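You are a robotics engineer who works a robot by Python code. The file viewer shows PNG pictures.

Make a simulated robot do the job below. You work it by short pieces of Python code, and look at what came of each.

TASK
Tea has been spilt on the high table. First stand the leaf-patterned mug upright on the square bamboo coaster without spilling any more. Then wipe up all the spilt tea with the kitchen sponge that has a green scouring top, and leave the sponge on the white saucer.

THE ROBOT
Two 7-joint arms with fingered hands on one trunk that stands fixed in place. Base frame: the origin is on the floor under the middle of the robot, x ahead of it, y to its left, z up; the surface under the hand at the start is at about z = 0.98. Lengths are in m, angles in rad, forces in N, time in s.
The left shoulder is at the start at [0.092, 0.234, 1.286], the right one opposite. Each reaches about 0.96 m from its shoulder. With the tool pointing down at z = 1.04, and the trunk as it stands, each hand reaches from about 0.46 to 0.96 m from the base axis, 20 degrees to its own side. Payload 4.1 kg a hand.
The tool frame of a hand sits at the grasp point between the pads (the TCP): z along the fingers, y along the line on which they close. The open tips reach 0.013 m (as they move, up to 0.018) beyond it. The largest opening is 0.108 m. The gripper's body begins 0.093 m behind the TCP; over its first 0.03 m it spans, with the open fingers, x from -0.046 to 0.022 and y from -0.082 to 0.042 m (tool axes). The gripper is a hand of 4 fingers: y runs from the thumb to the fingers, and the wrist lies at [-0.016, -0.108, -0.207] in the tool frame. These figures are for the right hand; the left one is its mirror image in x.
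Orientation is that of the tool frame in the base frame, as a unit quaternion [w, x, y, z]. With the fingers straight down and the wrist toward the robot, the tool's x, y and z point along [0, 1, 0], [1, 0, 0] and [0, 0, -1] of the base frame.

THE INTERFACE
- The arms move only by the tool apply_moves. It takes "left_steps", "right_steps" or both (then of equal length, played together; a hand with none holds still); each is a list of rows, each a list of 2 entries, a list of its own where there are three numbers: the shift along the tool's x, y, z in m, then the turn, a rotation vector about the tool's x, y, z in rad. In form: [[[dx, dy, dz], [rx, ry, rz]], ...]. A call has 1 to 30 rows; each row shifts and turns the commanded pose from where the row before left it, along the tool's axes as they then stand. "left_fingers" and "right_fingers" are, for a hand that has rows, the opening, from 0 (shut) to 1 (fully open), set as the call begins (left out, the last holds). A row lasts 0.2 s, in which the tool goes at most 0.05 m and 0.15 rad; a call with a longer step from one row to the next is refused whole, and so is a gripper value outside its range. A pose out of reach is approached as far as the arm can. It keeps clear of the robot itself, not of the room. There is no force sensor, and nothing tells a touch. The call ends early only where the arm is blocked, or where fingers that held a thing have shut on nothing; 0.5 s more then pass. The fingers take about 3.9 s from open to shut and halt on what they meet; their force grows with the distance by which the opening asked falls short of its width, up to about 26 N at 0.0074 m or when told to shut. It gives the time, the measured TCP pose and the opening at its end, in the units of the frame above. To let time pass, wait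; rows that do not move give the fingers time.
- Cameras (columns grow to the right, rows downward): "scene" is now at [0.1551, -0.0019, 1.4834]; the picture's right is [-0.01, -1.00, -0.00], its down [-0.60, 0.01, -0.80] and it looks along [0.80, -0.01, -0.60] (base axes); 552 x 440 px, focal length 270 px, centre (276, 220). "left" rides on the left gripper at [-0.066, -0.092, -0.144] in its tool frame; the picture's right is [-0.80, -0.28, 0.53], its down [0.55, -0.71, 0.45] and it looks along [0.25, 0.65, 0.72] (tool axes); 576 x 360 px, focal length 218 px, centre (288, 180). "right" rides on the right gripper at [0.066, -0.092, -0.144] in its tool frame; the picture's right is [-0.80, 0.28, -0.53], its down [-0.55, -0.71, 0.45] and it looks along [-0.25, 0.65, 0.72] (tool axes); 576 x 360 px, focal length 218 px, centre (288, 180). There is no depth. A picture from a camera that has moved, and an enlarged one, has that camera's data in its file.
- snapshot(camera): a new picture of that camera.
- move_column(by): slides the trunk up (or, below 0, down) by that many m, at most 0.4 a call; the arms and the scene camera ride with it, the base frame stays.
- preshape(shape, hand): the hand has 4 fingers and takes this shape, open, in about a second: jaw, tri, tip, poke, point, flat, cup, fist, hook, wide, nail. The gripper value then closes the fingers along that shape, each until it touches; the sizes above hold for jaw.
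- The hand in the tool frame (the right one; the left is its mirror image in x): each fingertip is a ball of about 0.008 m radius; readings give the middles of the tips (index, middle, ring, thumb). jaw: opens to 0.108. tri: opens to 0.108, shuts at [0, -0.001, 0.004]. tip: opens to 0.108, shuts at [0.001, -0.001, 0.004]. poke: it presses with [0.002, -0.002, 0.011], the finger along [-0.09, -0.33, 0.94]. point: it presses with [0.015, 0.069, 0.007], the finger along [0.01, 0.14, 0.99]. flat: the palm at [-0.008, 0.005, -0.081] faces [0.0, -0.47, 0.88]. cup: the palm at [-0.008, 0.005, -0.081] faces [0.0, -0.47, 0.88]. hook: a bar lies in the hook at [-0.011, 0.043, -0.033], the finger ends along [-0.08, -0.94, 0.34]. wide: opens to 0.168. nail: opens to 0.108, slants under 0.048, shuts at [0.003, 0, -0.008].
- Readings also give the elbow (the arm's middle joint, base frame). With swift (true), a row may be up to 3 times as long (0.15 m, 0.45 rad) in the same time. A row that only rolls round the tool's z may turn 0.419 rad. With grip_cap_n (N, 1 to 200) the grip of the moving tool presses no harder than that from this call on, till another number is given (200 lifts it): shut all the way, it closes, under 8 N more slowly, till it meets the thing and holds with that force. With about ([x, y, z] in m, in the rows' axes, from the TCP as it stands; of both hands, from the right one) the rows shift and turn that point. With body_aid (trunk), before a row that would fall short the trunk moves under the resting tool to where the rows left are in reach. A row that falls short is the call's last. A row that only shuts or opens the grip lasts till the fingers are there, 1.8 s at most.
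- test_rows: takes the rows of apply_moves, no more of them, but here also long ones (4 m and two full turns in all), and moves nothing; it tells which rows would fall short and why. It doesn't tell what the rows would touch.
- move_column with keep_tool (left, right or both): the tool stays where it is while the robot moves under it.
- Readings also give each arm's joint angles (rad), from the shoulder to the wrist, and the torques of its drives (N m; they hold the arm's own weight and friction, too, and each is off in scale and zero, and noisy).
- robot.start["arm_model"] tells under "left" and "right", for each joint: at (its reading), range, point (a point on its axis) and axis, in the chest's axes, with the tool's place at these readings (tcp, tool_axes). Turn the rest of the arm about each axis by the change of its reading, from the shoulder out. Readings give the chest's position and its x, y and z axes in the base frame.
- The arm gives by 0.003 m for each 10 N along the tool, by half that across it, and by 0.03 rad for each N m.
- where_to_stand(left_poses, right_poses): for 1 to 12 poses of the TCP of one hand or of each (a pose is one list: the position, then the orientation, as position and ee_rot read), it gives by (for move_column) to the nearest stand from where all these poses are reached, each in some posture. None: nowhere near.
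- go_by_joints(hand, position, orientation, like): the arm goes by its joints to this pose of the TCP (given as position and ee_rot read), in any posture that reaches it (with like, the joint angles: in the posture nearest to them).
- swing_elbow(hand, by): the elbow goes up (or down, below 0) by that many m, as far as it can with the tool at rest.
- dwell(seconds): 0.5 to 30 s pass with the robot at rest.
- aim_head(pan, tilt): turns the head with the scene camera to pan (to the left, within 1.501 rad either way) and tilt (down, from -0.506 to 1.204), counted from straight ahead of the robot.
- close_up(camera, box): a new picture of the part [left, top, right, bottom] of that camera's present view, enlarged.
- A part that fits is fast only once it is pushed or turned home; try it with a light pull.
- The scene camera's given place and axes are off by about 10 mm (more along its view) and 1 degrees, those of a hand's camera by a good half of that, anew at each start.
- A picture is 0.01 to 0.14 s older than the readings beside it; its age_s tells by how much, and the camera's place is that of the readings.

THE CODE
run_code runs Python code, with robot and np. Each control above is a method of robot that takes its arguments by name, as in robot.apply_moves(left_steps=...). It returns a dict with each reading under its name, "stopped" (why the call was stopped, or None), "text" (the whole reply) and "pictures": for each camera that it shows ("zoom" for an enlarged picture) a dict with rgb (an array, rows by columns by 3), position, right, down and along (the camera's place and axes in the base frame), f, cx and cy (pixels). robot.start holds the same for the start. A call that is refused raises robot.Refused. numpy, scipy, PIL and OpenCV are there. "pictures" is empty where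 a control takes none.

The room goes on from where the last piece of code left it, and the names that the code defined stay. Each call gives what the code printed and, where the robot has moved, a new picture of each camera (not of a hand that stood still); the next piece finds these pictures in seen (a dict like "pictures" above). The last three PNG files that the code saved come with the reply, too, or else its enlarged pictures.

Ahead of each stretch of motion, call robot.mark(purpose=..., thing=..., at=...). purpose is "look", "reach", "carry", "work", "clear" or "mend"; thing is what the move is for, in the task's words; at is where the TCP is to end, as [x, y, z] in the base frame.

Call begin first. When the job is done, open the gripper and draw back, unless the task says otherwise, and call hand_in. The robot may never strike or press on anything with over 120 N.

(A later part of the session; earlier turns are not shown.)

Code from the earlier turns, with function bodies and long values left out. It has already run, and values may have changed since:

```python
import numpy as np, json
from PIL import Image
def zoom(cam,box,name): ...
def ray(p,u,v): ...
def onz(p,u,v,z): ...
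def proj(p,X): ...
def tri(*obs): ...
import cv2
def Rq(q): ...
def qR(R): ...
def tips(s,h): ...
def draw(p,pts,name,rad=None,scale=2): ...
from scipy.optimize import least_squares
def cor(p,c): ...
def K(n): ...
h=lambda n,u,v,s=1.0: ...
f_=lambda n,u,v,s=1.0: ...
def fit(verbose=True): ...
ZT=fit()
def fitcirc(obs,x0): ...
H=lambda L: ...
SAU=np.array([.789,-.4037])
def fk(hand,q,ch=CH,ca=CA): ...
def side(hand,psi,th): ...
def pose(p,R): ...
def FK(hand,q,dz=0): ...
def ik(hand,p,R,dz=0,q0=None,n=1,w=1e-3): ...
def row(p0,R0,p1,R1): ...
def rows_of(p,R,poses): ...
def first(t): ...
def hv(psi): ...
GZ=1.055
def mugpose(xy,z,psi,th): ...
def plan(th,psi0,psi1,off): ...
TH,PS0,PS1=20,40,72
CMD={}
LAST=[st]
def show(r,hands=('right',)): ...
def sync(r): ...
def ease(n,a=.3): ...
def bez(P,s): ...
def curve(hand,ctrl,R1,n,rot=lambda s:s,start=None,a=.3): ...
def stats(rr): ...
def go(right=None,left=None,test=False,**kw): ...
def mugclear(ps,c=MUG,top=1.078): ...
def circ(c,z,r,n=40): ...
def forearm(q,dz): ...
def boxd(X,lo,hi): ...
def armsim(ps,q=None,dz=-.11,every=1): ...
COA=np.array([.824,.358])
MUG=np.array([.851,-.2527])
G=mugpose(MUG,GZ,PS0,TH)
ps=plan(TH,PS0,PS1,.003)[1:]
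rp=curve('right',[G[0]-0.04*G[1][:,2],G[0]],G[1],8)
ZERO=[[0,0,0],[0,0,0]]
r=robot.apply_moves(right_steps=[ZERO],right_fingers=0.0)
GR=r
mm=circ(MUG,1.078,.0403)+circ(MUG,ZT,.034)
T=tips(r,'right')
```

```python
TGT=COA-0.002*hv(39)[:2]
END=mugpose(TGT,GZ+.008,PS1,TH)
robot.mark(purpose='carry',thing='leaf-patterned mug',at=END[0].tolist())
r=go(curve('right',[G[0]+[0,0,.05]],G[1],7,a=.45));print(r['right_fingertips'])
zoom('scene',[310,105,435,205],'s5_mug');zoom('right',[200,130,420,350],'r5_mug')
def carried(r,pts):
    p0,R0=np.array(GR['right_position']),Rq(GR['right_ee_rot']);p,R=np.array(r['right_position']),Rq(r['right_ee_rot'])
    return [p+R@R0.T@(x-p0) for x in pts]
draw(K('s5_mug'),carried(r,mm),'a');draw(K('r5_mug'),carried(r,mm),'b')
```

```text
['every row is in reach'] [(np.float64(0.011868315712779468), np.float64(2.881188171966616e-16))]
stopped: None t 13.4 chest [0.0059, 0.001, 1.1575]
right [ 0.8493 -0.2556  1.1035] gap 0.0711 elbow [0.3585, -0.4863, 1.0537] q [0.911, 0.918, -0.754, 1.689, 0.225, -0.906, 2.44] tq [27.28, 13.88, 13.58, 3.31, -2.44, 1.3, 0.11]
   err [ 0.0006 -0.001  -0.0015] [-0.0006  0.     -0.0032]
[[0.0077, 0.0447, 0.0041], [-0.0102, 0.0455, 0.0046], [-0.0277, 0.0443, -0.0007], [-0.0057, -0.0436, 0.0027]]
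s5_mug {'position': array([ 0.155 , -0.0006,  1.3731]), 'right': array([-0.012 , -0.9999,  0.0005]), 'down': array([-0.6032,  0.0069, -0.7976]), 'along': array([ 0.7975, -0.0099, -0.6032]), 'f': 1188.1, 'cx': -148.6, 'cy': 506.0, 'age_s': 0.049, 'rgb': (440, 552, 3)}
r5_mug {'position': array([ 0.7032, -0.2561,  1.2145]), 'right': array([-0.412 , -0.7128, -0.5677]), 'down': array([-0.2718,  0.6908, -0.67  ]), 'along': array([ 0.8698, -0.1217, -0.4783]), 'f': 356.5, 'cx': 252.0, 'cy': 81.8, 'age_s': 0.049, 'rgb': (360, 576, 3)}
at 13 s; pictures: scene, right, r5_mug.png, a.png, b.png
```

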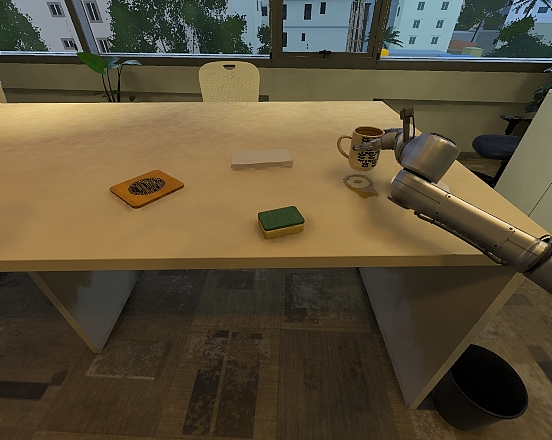

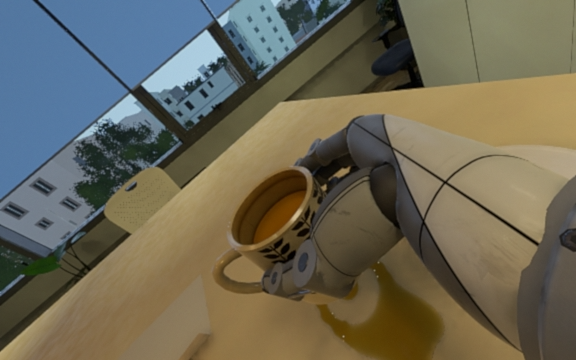

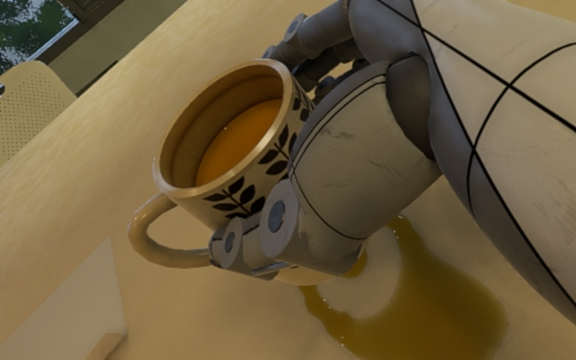

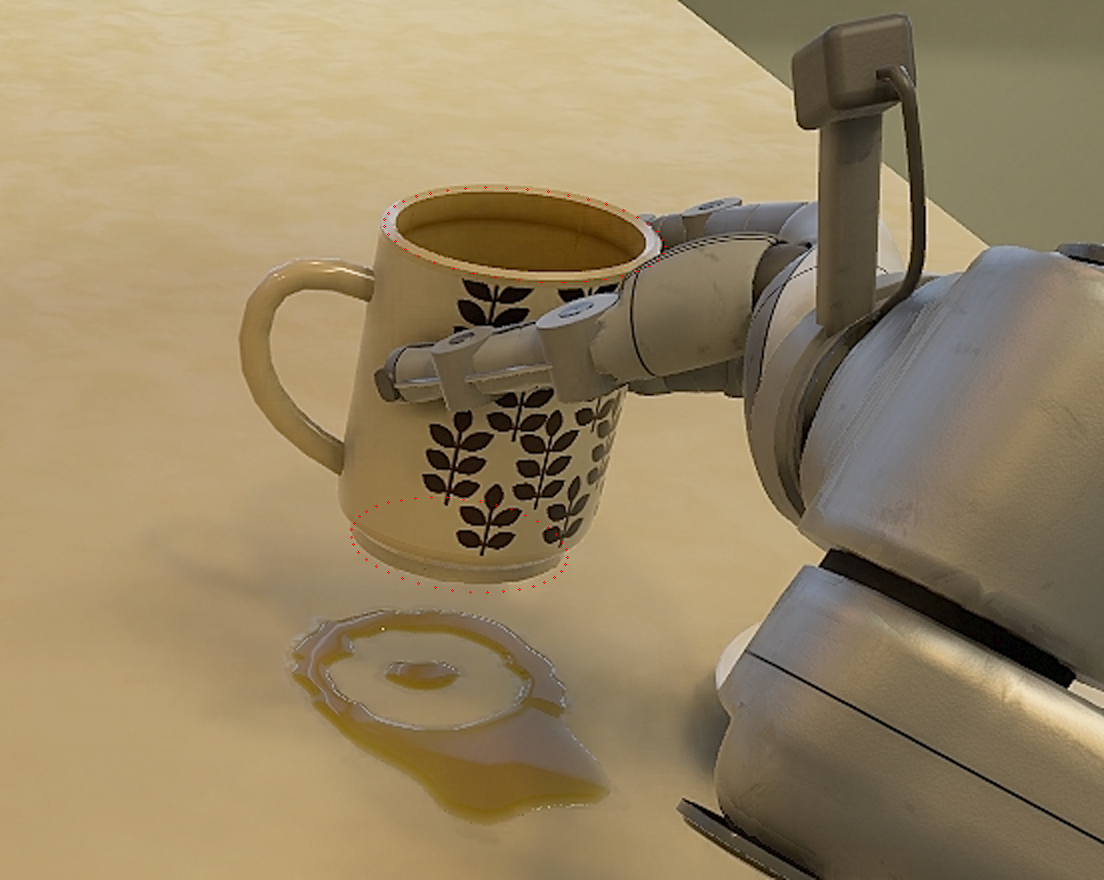

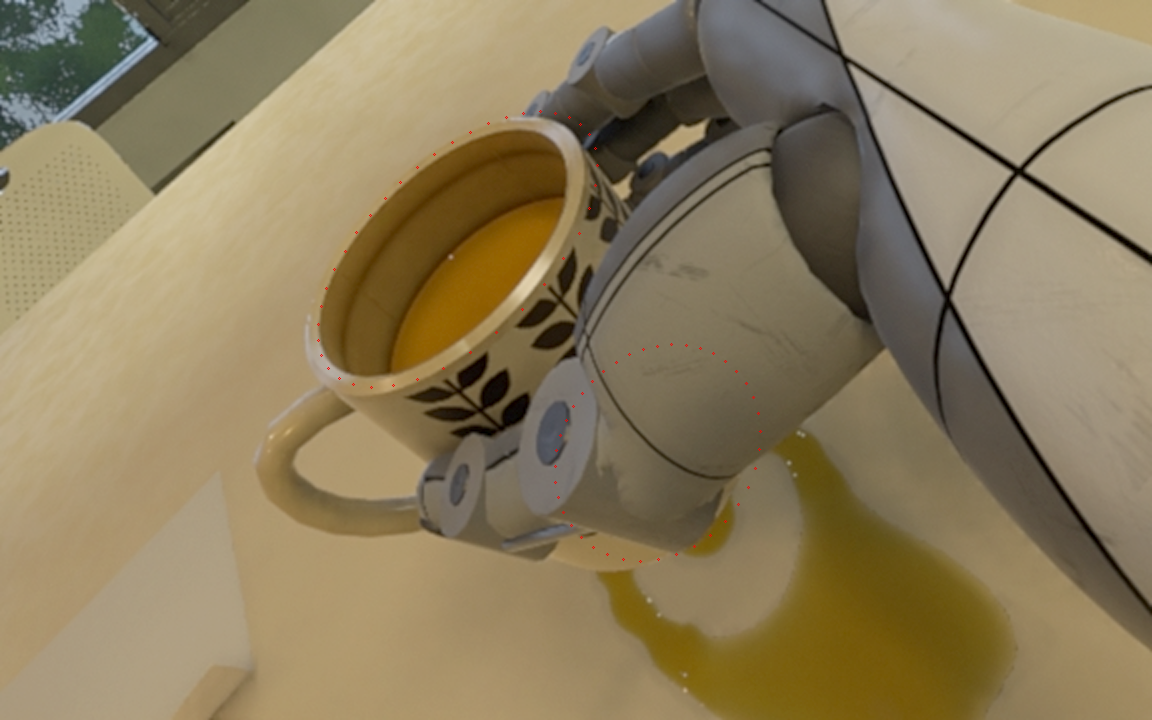

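```python
ps=[]
for s in ease(28,.35):
    xy=MUG+(TGT-MUG)*s+np.array([-.02,0])*np.sin(np.pi*s)
    ps.append(mugpose(xy,GZ+.05+.015*np.sin(np.pi*s)-.02*s**4,PS0+(PS1-PS0)*s,TH))
armsim(ps,every=5)
go(ps+[END,(END[0]-[0,0,.003],END[1])],test=True)
r=go(ps);print(r['right_fingertips'])
zoom('scene',[85,115,210,215],'s6_mug');zoom('left',[330,0,560,144],'l6_mug');zoom('right',[200,130,420,350],'r6_mug')
mm=circ(MUG,1.078,.0403)+circ(MUG,.979,.034)
cm=carried(r,mm);c=np.mean(cm[40:],0);print('mug base',c)
for n,o in(('s6_mug','a'),('l6_mug','b'),('r6_mug','c')): draw(K(n),cm+circ(c,.987,.034),o)
```

```text
[ 0.849 -0.254  1.105] 0.0 [ 0.91  0.92 -0.76  1.7   0.23 -0.91  2.44] elb [ 0.358 -0.485  1.053] table 0.064 sponge 0.168
[ 0.84  -0.192  1.11 ] 0.0 [ 0.95  0.85 -0.79  1.73  0.21 -0.97  2.44] elb [ 0.376 -0.462  1.05 ] table 0.064 sponge 0.129
[ 0.822 -0.045  1.118] 0.0 [ 1.07  0.65 -0.88  1.72  0.17 -1.05  2.45] elb [ 0.421 -0.386  1.047] table 0.057 sponge 0.069
[0.813 0.113 1.117] 0.0 [ 1.19  0.39 -0.97  1.53  0.15 -1.    2.45] elb [ 0.453 -0.28   1.055] table 0.047 sponge 0.047
[0.817 0.266 1.101] 0.0 [ 1.34  0.09 -1.04  1.11  0.15 -0.78  2.45] elb [ 0.454 -0.154  1.076] table 0.058 sponge 0.039
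[0.821 0.35  1.086] 0.0 [ 1.47 -0.14 -1.07  0.66  0.21 -0.52  2.44] elb [ 0.426 -0.06   1.102] table 0.066 sponge 0.055
[0.822 0.354 1.085] 0.0 [ 1.48 -0.16 -1.08  0.63  0.22 -0.5   2.44] elb [ 0.423 -0.053  1.104] table 0.065 sponge 0.058
['every row is in reach'] [(np.float64(0.03169230134006291), np.float64(0.028925438905286188))]
['every row is in reach'] [(np.float64(0.03169230134006291), np.float64(0.028925438905286188))]
stopped: None t 20.3 chest [0.0053, 0.0036, 1.1576]
right [0.8211 0.3532 1.0837] gap 0.0689 elbow [0.432, -0.0665, 1.1247] q [1.538, -0.091, -1.307, 0.668, 0.29, -0.48, 2.635] tq [31.24, 8.89, 7.4, 0.51, -1.39, 0.84, 0.06]
   err [-0.0004 -0.0007 -0.0013] [-0.0045 -0.0028 -0.0002]
[[0.009, 0.0454, 0.0054], [-0.0085, 0.0445, 0.0049], [-0.0274, 0.0436, -0.0003], [-0.0057, -0.0436, 0.0027]]
s6_mug {'position': array([0.1554, 0.003 , 1.3731]), 'right': array([-0.012 , -0.9999,  0.0031]), 'down': array([-0.6034,  0.0048, -0.7974]), 'along': array([ 0.7973, -0.0115, -0.6034]), 'f': 1188.1, 'cx': 841.4, 'cy': 462.0, 'age_s': 0.045, 'rgb': (440, 552, 3)}
l6_mug {'position': array([0.458 , 0.407 , 1.3451]), 'right': array([ 0.0035, -0.8475, -0.5307]), 'down': array([-0.8524,  0.275 , -0.4447]), 'along': array([ 0.5228,  0.4539, -0.7216]), 'f': 544.7, 'cx': -104.5, 'cy': 450.0, 'age_s': 0.048, 'rgb': (360, 576, 3)}
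r6_mug {'position': array([0.6998, 0.2739, 1.1958]), 'right': array([ 0.0313, -0.8257, -0.5631]), 'down': array([-0.5966,  0.4365, -0.6734]), 'along': array([ 0.8019,  0.3571, -0.4791]), 'f': 356.5, 'cx': 252.0, 'cy': 81.8, 'age_s': 0.045, 'rgb': (360, 576, 3)}
mug base [0.8223 0.3545 1.0098]
at 20 s; pictures: scene, right, a.png, b.png, c.png
```

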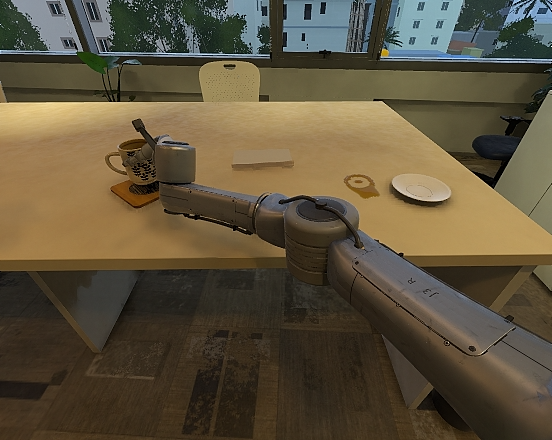

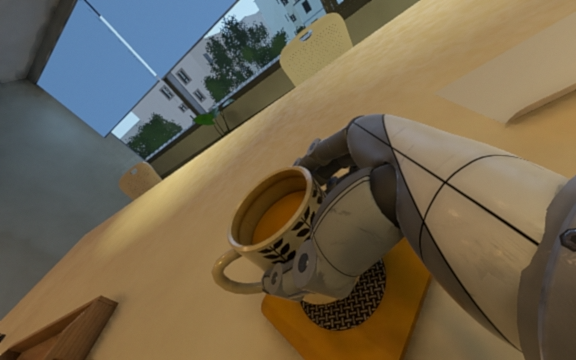

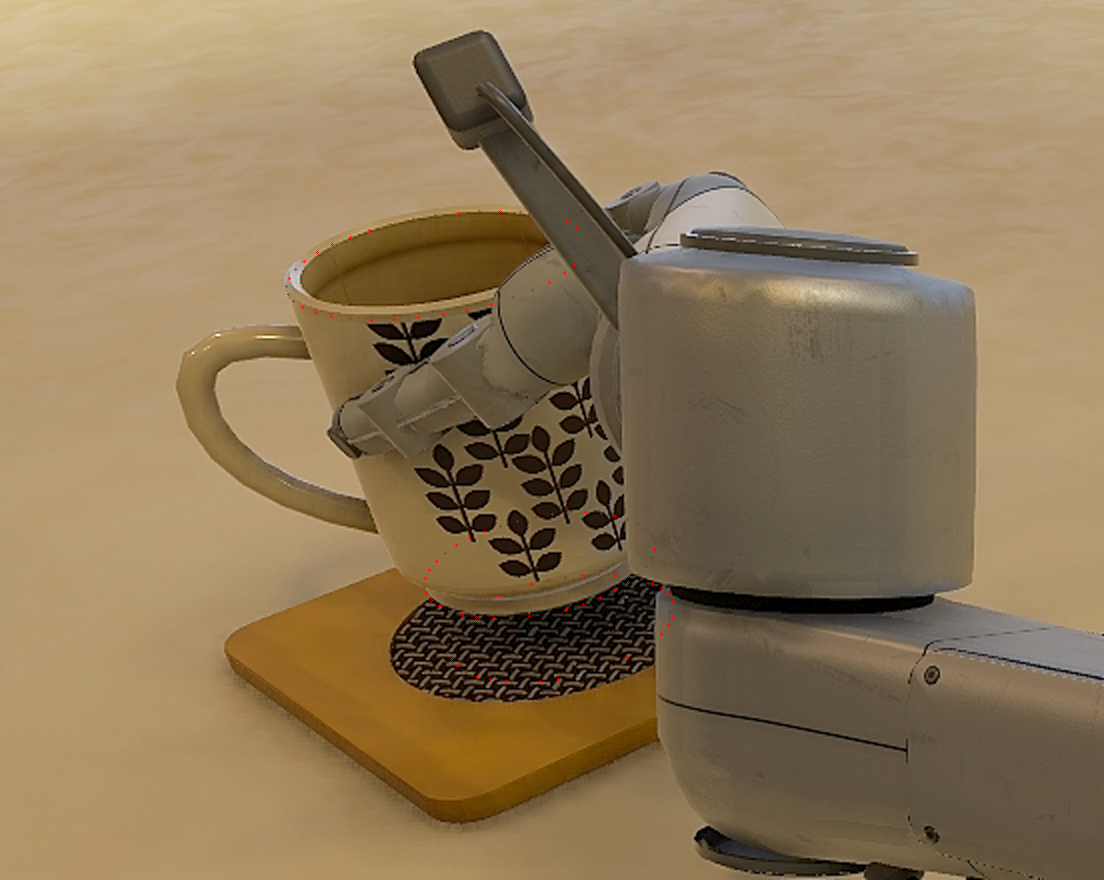

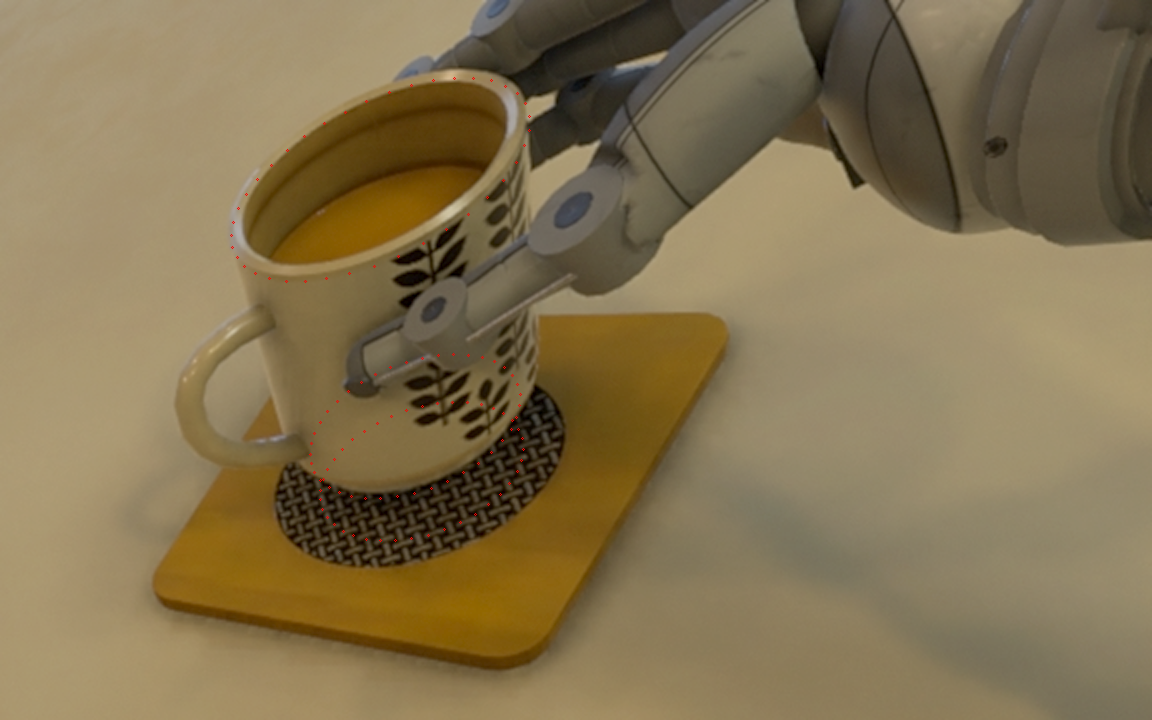

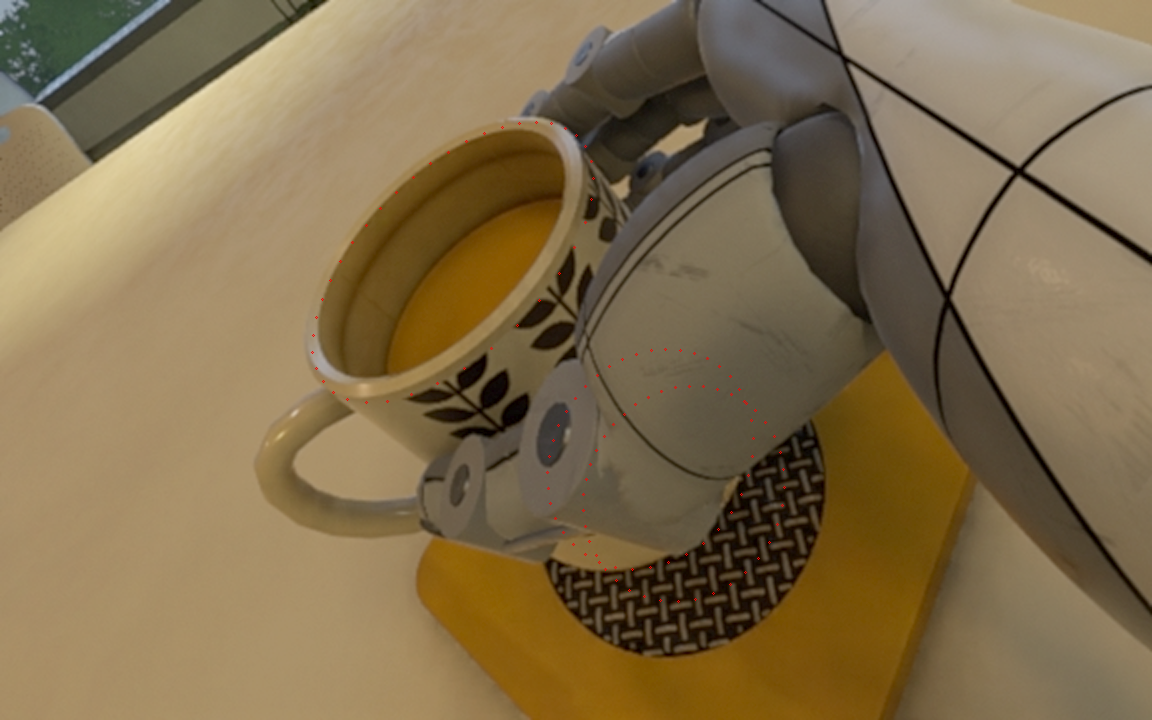

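```python
p,R=CMD['right']
ps=[(p+np.array([.0005,.001,-.0245])*s,R) for s in (.1,.3,.52,.7,.82,.9,.96,1)]
r=go(ps)
zoom('scene',[85,120,210,220],'s7_mug');zoom('left',[330,0,560,144],'l7_mug');zoom('right',[200,130,420,350],'r7_mug')
cm=carried(r,mm);c=np.mean(cm[40:],0);print('mug base',c)
for n,o in(('s7_mug','a'),('l7_mug','b'),('r7_mug','c')): draw(K(n),cm,o)
```

```text
['every row is in reach'] [(np.float64(0.005395609326109524), np.float64(0.0))]
stopped: None t 22.4 chest [0.0042, 0.0033, 1.1569]
right [0.822  0.3534 1.0623] gap 0.0681 elbow [0.4336, -0.0645, 1.1238] q [1.56, -0.096, -1.487, 0.618, 0.279, -0.41, 2.827] tq [25.92, 6.61, 4.98, 0.61, -0.69, 0.36, -0.31]
   err [-0.     -0.0015  0.0018] [-0.0022 -0.0011 -0.0006]
s7_mug {'position': array([0.1546, 0.0027, 1.3734]), 'right': array([-0.0121, -0.9999,  0.0029]), 'down': array([-0.6029,  0.005 , -0.7978]), 'along': array([ 0.7977, -0.0114, -0.6029]), 'f': 1188.1, 'cx': 841.4, 'cy': 440.0, 'age_s': 0.02, 'rgb': (440, 552, 3)}
l7_mug {'position': array([0.4577, 0.4069, 1.3452]), 'right': array([ 0.0037, -0.8475, -0.5309]), 'down': array([-0.8523,  0.2751, -0.4449]), 'along': array([ 0.523 ,  0.454 , -0.7213]), 'f': 544.7, 'cx': -104.5, 'cy': 450.0, 'age_s': 0.023, 'rgb': (360, 576, 3)}
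r7_mug {'position': array([0.7004, 0.276 , 1.1725]), 'right': array([ 0.0323, -0.824 , -0.5657]), 'down': array([-0.5985,  0.4375, -0.6712]), 'along': array([ 0.8005,  0.3602, -0.4789]), 'f': 356.5, 'cx': 252.0, 'cy': 81.8, 'age_s': 0.02, 'rgb': (360, 576, 3)}
mug base [0.8231 0.3549 0.9884]
at 22 s; pictures: scene, right, a.png, b.png, c.png
```

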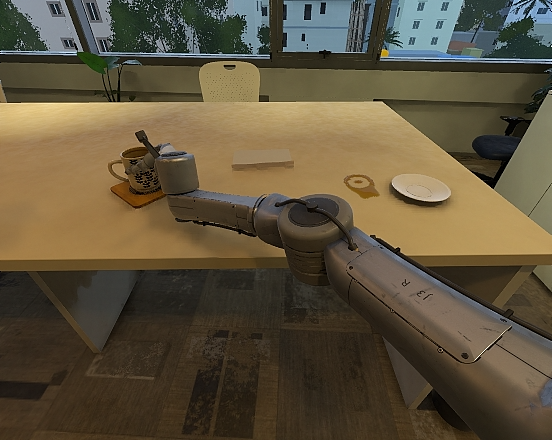

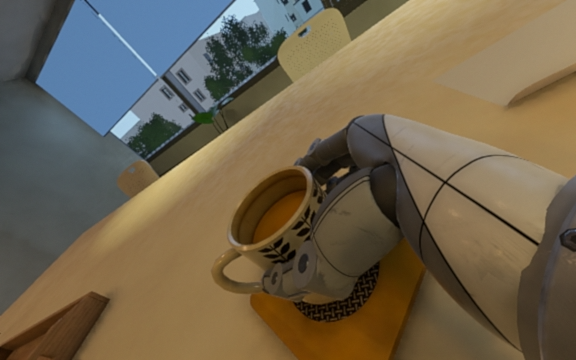

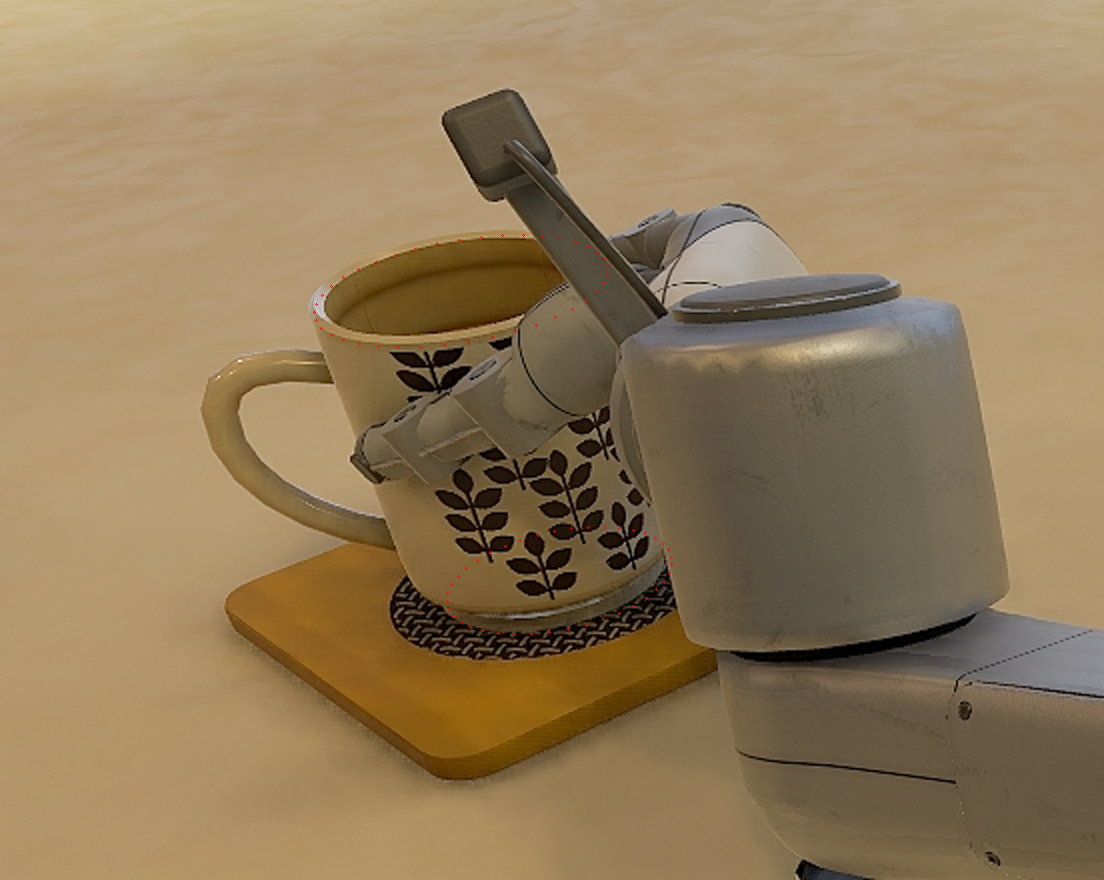

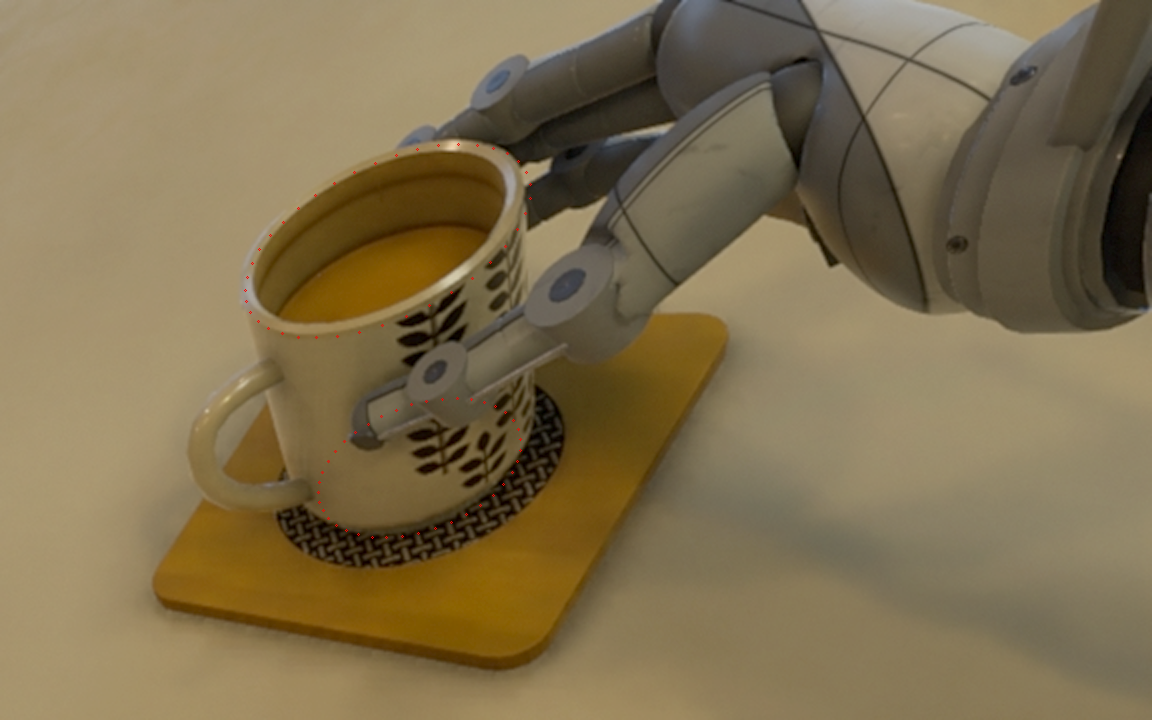

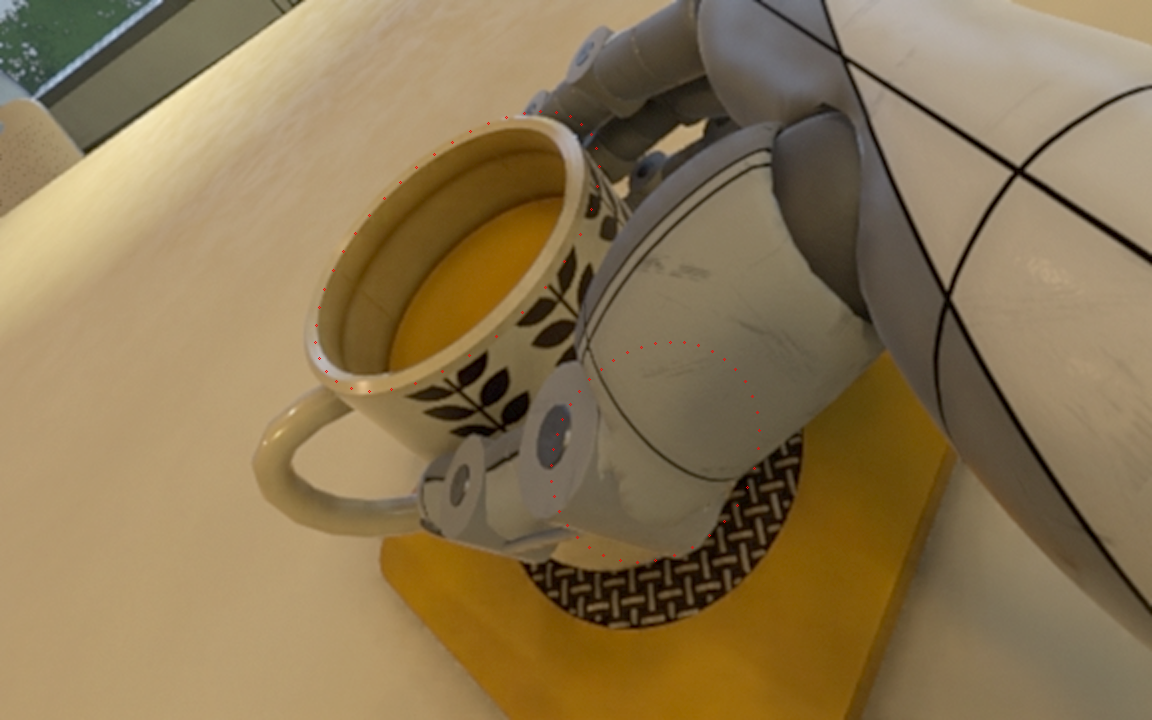

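```python
ZT=.9785
# sponge top edges: far(+a), near(-a), left(+b), right(-b)
E=[(K('s_sponge'),'far',H([(400,328),(620,278)])),(K('s_sponge'),'right',H([(735,300),(800,413)])),(K('s_sponge'),'near',H([(460,548),(760,472)])),(K('s_sponge'),'left',H([(308,405),(360,525)])),
(K('l_sponge'),'far',H([(320,362),(510,164)])),(K('l_sponge'),'right',H([(640,141),(840,223)])),
(K('r_sponge'),'far',[(140,87),(320,136)]),(K('r_sponge'),'left',[(55,99),(10,146)])]
def res(x):
    a=np.array([np.cos(x[2]),np.sin(x[2])]);b=np.array([-a[1],a[0]]);r=[]
    for p,k,pts in E:
        for u,v in pts:
            d=onz(p,u,v,x[5])[:2]-x[:2]
            r.append({'far':d@a-x[3]/2,'near':-d@a-x[3]/2,'left':d@b-x[4]/2,'right':-d@b-x[4]/2}[k])
    return r
o=least_squares(res,[.64,-.02,.3,.065,.095,1.01]);SP=o.x;print(SP,np.degrees(SP[2]),np.abs(o.fun).max())
a=np.array([np.cos(SP[2]),np.sin(SP[2])])
for u,v in H([(470,652),(760,576),(470,572),(760,497)]):
    o_,d=ray(K('s_sponge'),u,v);t=(-SP[3]/2-(o_[:2]-SP[:2])@a)/(d[:2]@a);print('z on near face',(o_+t*d)[2])
zoom('scene',[325,155,400,215],'s7_pud')
def topview(p,name,z=None,x=(.70,.96),y=(-.40,-.12),k=3500):
    z=ZT if z is None else z
    xs=np.arange(x[1],x[0],-1/k);ys=np.arange(y[1],y[0],-1/k);X,Y=np.meshgrid(xs,ys,indexing='ij')
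    uv=proj(p,np.stack([X.ravel(),Y.ravel(),np.full(X.size,z)],1)).astype(np.float32)-.5
    im=cv2.remap(p['rgb'],uv[:,0].reshape(X.shape),uv[:,1].reshape(X.shape),cv2.INTER_CUBIC)
    im=np.clip(255*(im/255.)**0.7,0,255).astype(np.uint8)
    for gx in np.arange(np.ceil(x[0]*50)/50,x[1],.02):
        v=int((x[1]-gx)*k);cv2.putText(im,'%.2f'%gx,(0,v),0,.45,(255,255,255),1)
        for gy in np.arange(np.ceil(y[0]*50)/50,y[1],.02):
            u=int((y[1]-gy)*k);cv2.circle(im,(u,v),1,(0,0,255),-1);cv2.putText(im,'%.2f'%gy,(u-20,12),0,.45,(255,255,255),1)
    Image.fromarray(im).save(name+'.png')
topview(K('s7_pud'),'top')
zoom('scene',[190,130,400,230],'s7_path')
```

```text
[ 0.6408 -0.0173  0.3085  0.0632  0.094   1.0093] 17.677123922633776 0.0005225916043576362
z on near face 0.9783440370352262
z on near face 0.9786329164377784
z on near face 1.0016476681061994
z on near face 1.0021693281482675
s7_pud {'position': array([0.1546, 0.0027, 1.3734]), 'right': array([-0.0121, -0.9999,  0.0029]), 'down': array([-0.6029,  0.005 , -0.7978]), 'along': array([ 0.7977, -0.0114, -0.6029]), 'f': 1980.1, 'cx': -358.3, 'cy': 476.7, 'age_s': 0.02, 'rgb': (440, 552, 3)}
s7_path {'position': array([0.1546, 0.0027, 1.3734]), 'right': array([-0.0121, -0.9999,  0.0029]), 'down': array([-0.6029,  0.005 , -0.7978]), 'along': array([ 0.7977, -0.0114, -0.6029]), 'f': 709.8, 'cx': 226.1, 'cy': 325.1, 'age_s': 0.02, 'rgb': (440, 552, 3)}
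at 22 s; pictures: s7_pud.png, top.png, s7_path.png
```

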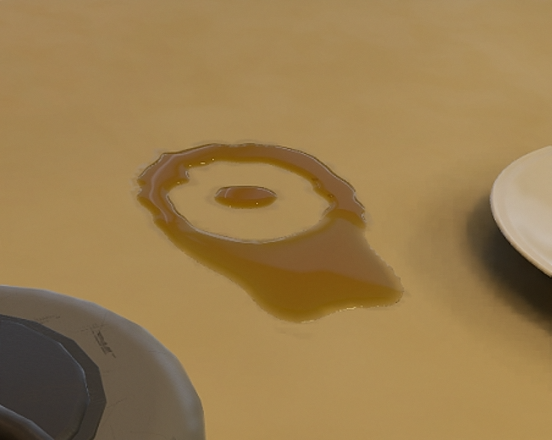

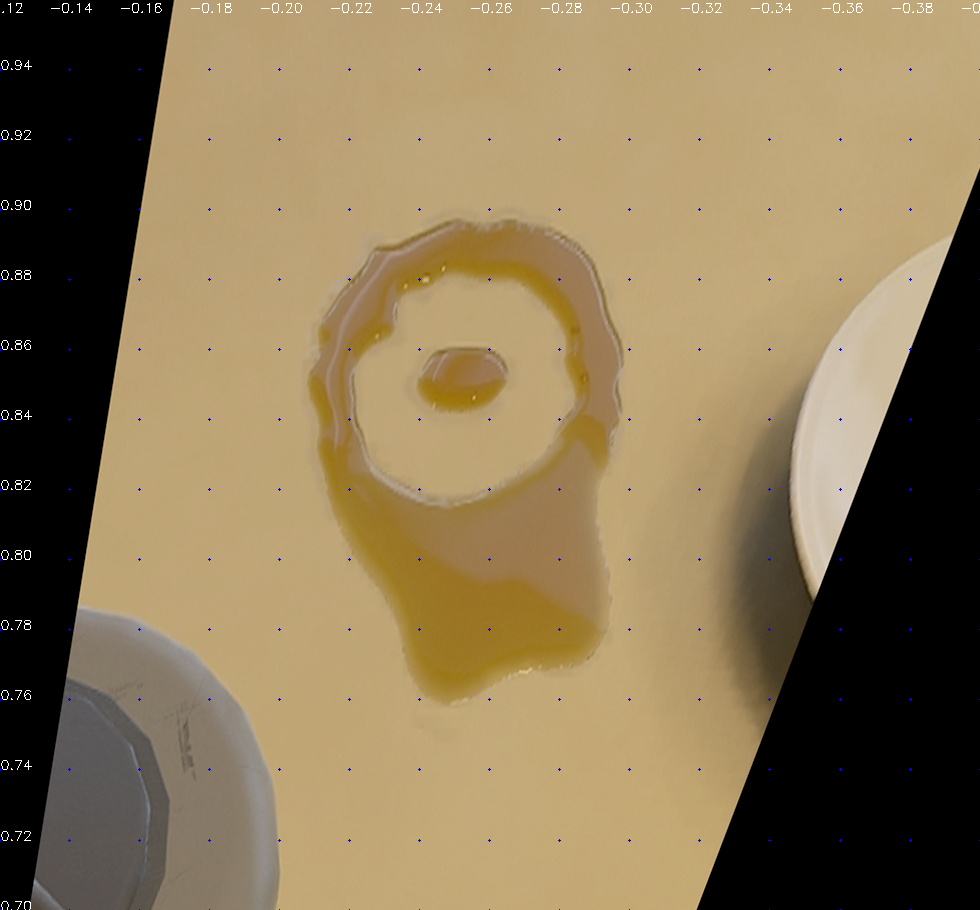

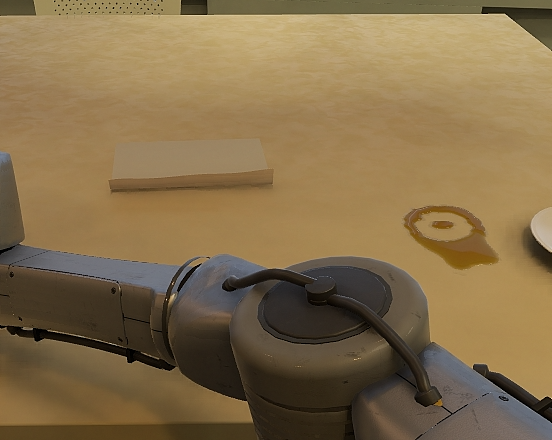

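```python
def down(yaw):
    y=hv(yaw);z=np.array([0,0,-1.]);return np.stack([np.cross(y,z),y,z],1)
def spose(xy,z,yaw):
    R=down(yaw);return (np.array([*xy,z])+0.007*R[:,0],R)
SY=np.degrees(SP[2]);SZ=1.001
SG=spose(SP[:2],SZ,SY);SPRE=(SG[0]+[0,0,.06],SG[1])
p,R=CMD['right']
ss=lambda s:np.clip(s,0,1)**2*(3-2*np.clip(s,0,1))
back=[(p-R[:,2]*b,R) for b in(.005,.018,.036,.056,.075)]
tr_=curve('right',[p-R[:,2]*.17+[0,0,.02],SPRE[0]+[0.01,.03,.09],SPRE[0]],SG[1],20,start=back[-1],a=.22)
print(mugclear(back+tr_,c=np.array([.823,.356]),top=1.087))
rest=[SG,spose(SP[:2],1.04,SY),spose([.72,-.25],1.03,0),spose([.72,-.25],1.0,0),spose([.80,-.25],1.0,0),spose([.90,-.25],1.0,0),spose([.90,-.25],1.03,0),spose(SAU,1.05,0),spose(SAU,1.015,0)]
go(back+tr_,test=True);go(back[::2]+tr_[1::2]+rest,test=True)
q=armsim(back+tr_,every=2);armsim(rest,q=q)
```

```text
[0.011 0.012 0.017 0.027 0.04  0.041 0.046 0.057 0.072 0.089 0.106 0.124
 0.142 0.16  0.178 0.197 0.215 0.234 0.252 0.271 0.288 0.302 0.31  0.313
 0.314]
['every row is in reach'] [(np.float64(0.02296442329199594), np.float64(0.08403047670346436))]
['every row is in reach'] [(np.float64(0.24637971534177328), np.float64(0.30852401473301483))]
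[0.821 0.35  1.062] 0.0 [ 1.55 -0.08 -1.48  0.66  0.27 -0.43  2.84] elb [ 0.436 -0.072  1.124] table 0.032 sponge 0.042
[0.812 0.323 1.073] 0.0 [ 1.53  0.06 -1.46  0.9   0.23 -0.53  2.86] elb [ 0.456 -0.121  1.133] table 0.043 sponge 0.038
[0.8   0.288 1.086] 0.0 [ 1.52  0.19 -1.45  1.12  0.22 -0.62  2.86] elb [ 0.469 -0.17   1.142] table 0.056 sponge 0.041
[0.797 0.28  1.091] 0.0 [ 1.55  0.23 -1.47  1.17  0.27 -0.62  2.83] elb [ 0.471 -0.181  1.155] table 0.067 sponge 0.05
[0.784 0.248 1.105] 0.0 [ 1.64  0.36 -1.55  1.33  0.43 -0.63  2.71] elb [ 0.475 -0.217  1.203] table 0.102 sponge 0.078
[0.764 0.209 1.117] 0.0 [ 1.76  0.49 -1.65  1.49  0.61 -0.62  2.56] elb [ 0.467 -0.252  1.26 ] table 0.14 sponge 0.109
[0.742 0.169 1.124] 0.0 [ 1.88  0.6  -1.75  1.62  0.79 -0.59  2.4 ] elb [ 0.45  -0.278  1.313] table 0.173 sponge 0.142
[0.719 0.129 1.127] 0.0 [ 2.    0.68 -1.85  1.73  0.95 -0.57  2.22] elb [ 0.428 -0.296  1.358] table 0.201 sponge 0.172
[0.696 0.09  1.125] 0.0 [ 2.1   0.74 -1.94  1.83  1.1  -0.56  2.02] elb [ 0.404 -0.309  1.394] table 0.221 sponge 0.196
[0.673 0.051 1.116] 0.0 [ 2.18  0.78 -2.01  1.92  1.22 -0.58  1.83] elb [ 0.384 -0.319  1.418] table 0.234 sponge 0.209
[0.652 0.015 1.097] 0.0 [ 2.23  0.81 -2.07  1.99  1.27 -0.62  1.68] elb [ 0.371 -0.325  1.432] table 0.233 sponge 0.202
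[ 0.64  -0.007  1.07 ] 0.0 [ 2.24  0.8  -2.12  2.04  1.25 -0.65  1.61] elb [ 0.371 -0.322  1.433] table 0.212 sponge 0.182
[ 0.639 -0.011  1.061] 0.0 [ 2.23  0.79 -2.13  2.04  1.24 -0.66  1.6 ] elb [ 0.374 -0.318  1.432] table 0.205 sponge 0.174
[ 0.639 -0.011  1.001] 0.0 [ 2.09  0.77 -2.12  2.05  1.02 -0.69  1.74] elb [ 0.404 -0.323  1.389] table 0.145 sponge 0.115
[ 0.639 -0.011  1.04 ] 0.0 [ 2.18  0.79 -2.11  2.05  1.16 -0.68  1.65] elb [ 0.386 -0.322  1.415] table 0.184 sponge 0.153
[ 0.72  -0.243  1.03 ] 0.0 [ 2.11  1.08 -2.29  1.9   1.22 -0.63  1.44] elb [ 0.348 -0.431  1.389] table 0.174 sponge 0.213
[ 0.72  -0.243  1.   ] 0.0 [ 2.04  1.07 -2.29  1.91  1.12 -0.62  1.52] elb [ 0.359 -0.435  1.371] table 0.144 sponge 0.195
[ 0.8   -0.243  1.   ] 0.0001 [ 1.95  0.92 -2.21  1.58  1.39 -0.58  1.24] elb [ 0.4   -0.393  1.345] table 0.143 sponge 0.182
[ 0.9   -0.243  1.   ] 0.0002 [ 1.73  0.69 -1.92  0.96  1.72 -0.73  0.7 ] elb [ 0.454 -0.329  1.264] table 0.143 sponge 0.184
[ 0.9   -0.243  1.03 ] 0.0 [ 1.77  0.69 -1.9   0.94  1.75 -0.78  0.65] elb [ 0.451 -0.327  1.276] table 0.174 sponge 0.208
[ 0.789 -0.397  1.05 ] 0.0001 [ 1.85  1.2  -1.99  1.49  1.6  -0.71  0.72] elb [ 0.345 -0.482  1.325] table 0.194 sponge 0.318
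[ 0.789 -0.397  1.015] 0.0 [ 1.8   1.19 -2.01  1.51  1.53 -0.64  0.79] elb [ 0.35  -0.484  1.312] table 0.159 sponge 0.299
at 22 s; pictures: scene
```

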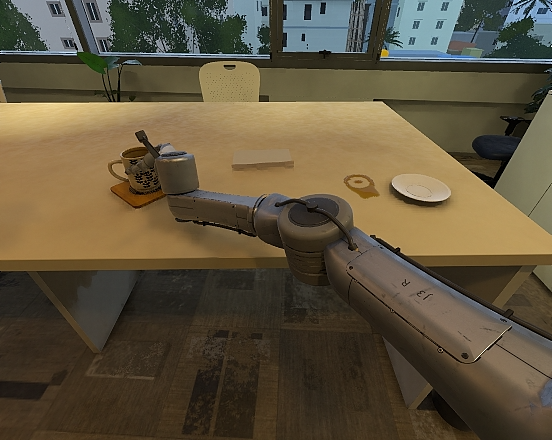

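```python
robot.mark(purpose='clear',thing='leaf-patterned mug',at=back[-1][0].tolist())
r=robot.apply_moves(right_steps=[ZERO],right_fingers=1.0);show(r)
assert r['right_finger_gap']>.1
r=go(back)
assert r['stopped'] is None
robot.mark(purpose='reach',thing='kitchen sponge with the green scouring top',at=SG[0].tolist())
tr_=curve('right',[p-R[:,2]*.17+[0,0,.02],SPRE[0]+[0.01,.03,.09],SPRE[0]],SG[1],16,a=.22)
r=go(tr_)
def spbox(c,yaw,z0,z1):
    a=hv(yaw);b=hv(yaw+90);o=[]
    for z in(z0,z1):
        for s in np.linspace(-1,1,9):
            for e in(-1,1): o+=[np.array([*c,z])+a*s*SP[3]/2+b*e*SP[4]/2,np.array([*c,z])+a*e*SP[3]/2+b*s*SP[4]/2]
    return o
zoom('scene',[215,130,365,250],'s8');zoom('right',[180,170,400,360],'r8');zoom('scene',[85,120,210,220],'s8_mug')
for n,o in(('s8','a'),('r8','b')): draw(K(n),spbox(SP[:2],SY,ZT,SP[5])+list(tips(r,'right')),o)
```

```text
stopped: None t 23.9 chest [0.0039, 0.0035, 1.1568]
right [0.8222 0.3552 1.0612] gap 0.1048 elbow [0.4344, -0.0657, 1.1244] q [1.557, -0.103, -1.485, 0.607, 0.278, -0.405, 2.827] tq [26.85, 9.16, 5.62, -0.84, -0.69, 0.06, -0.18]
   err [0.0002 0.0003 0.0007] [-0.0015 -0.0021  0.0003]
['every row is in reach'] [(np.float64(0.019999999999999907), np.float64(0.0))]
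stopped: None t 26.1 chest [0.004, 0.0031, 1.1569]
right [0.7991 0.2881 1.0857] gap 0.1048 elbow [0.4636, -0.1663, 1.1159] q [1.442, 0.161, -1.297, 1.114, 0.204, -0.654, 2.691] tq [26.67, 7.21, 9.28, 1.32, -1.2, 0.24, -0.25]
   err [-0.0011  0.0002 -0.0005] [-0.0015 -0.0021  0.0003]
['every row is in reach'] [(np.float64(0.02868814120549957), np.float64(0.10498047749830328))]
stopped: None t 29.6 chest [0.0034, 0.0028, 1.1571]
right [ 0.6383 -0.0112  1.0602] gap 0.1048 elbow [0.4043, -0.3632, 1.3639] q [1.988, 0.867, -1.81, 2.047, 1.194, -0.92, 1.491] tq [21.94, 7.65, 9.28, -3.68, -1.23, 0.1, -0.06]
   err [-0.0003 -0.0005 -0.0008] [-0.0012 -0.0016  0.0025]
s8 {'position': array([0.1538, 0.0011, 1.3733]), 'right': array([-0.0121, -0.9999,  0.0017]), 'down': array([-0.6025,  0.0059, -0.7981]), 'along': array([ 0.798 , -0.0106, -0.6025]), 'f': 990.1, 'cx': 224.7, 'cy': 330.0, 'age_s': 0.044, 'rgb': (440, 552, 3)}
r8 {'position': array([0.5332, 0.0236, 1.2047]), 'right': array([ 0.5129, -0.6747,  0.5308]), 'down': array([-0.5041, -0.7372, -0.45  ]), 'along': array([ 0.6949, -0.0368, -0.7182]), 'f': 412.8, 'cx': 284.2, 'cy': 18.9, 'age_s': 0.044, 'rgb': (360, 576, 3)}
s8_mug {'position': array([0.1538, 0.0011, 1.3733]), 'right': array([-0.0121, -0.9999,  0.0017]), 'down': array([-0.6025,  0.0059, -0.7981]), 'along': array([ 0.798 , -0.0106, -0.6025]), 'f': 1188.1, 'cx': 841.4, 'cy': 440.0, 'age_s': 0.044, 'rgb': (440, 552, 3)}
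at 30 s; pictures: scene, right, s8_mug.png, a.png, b.png
```

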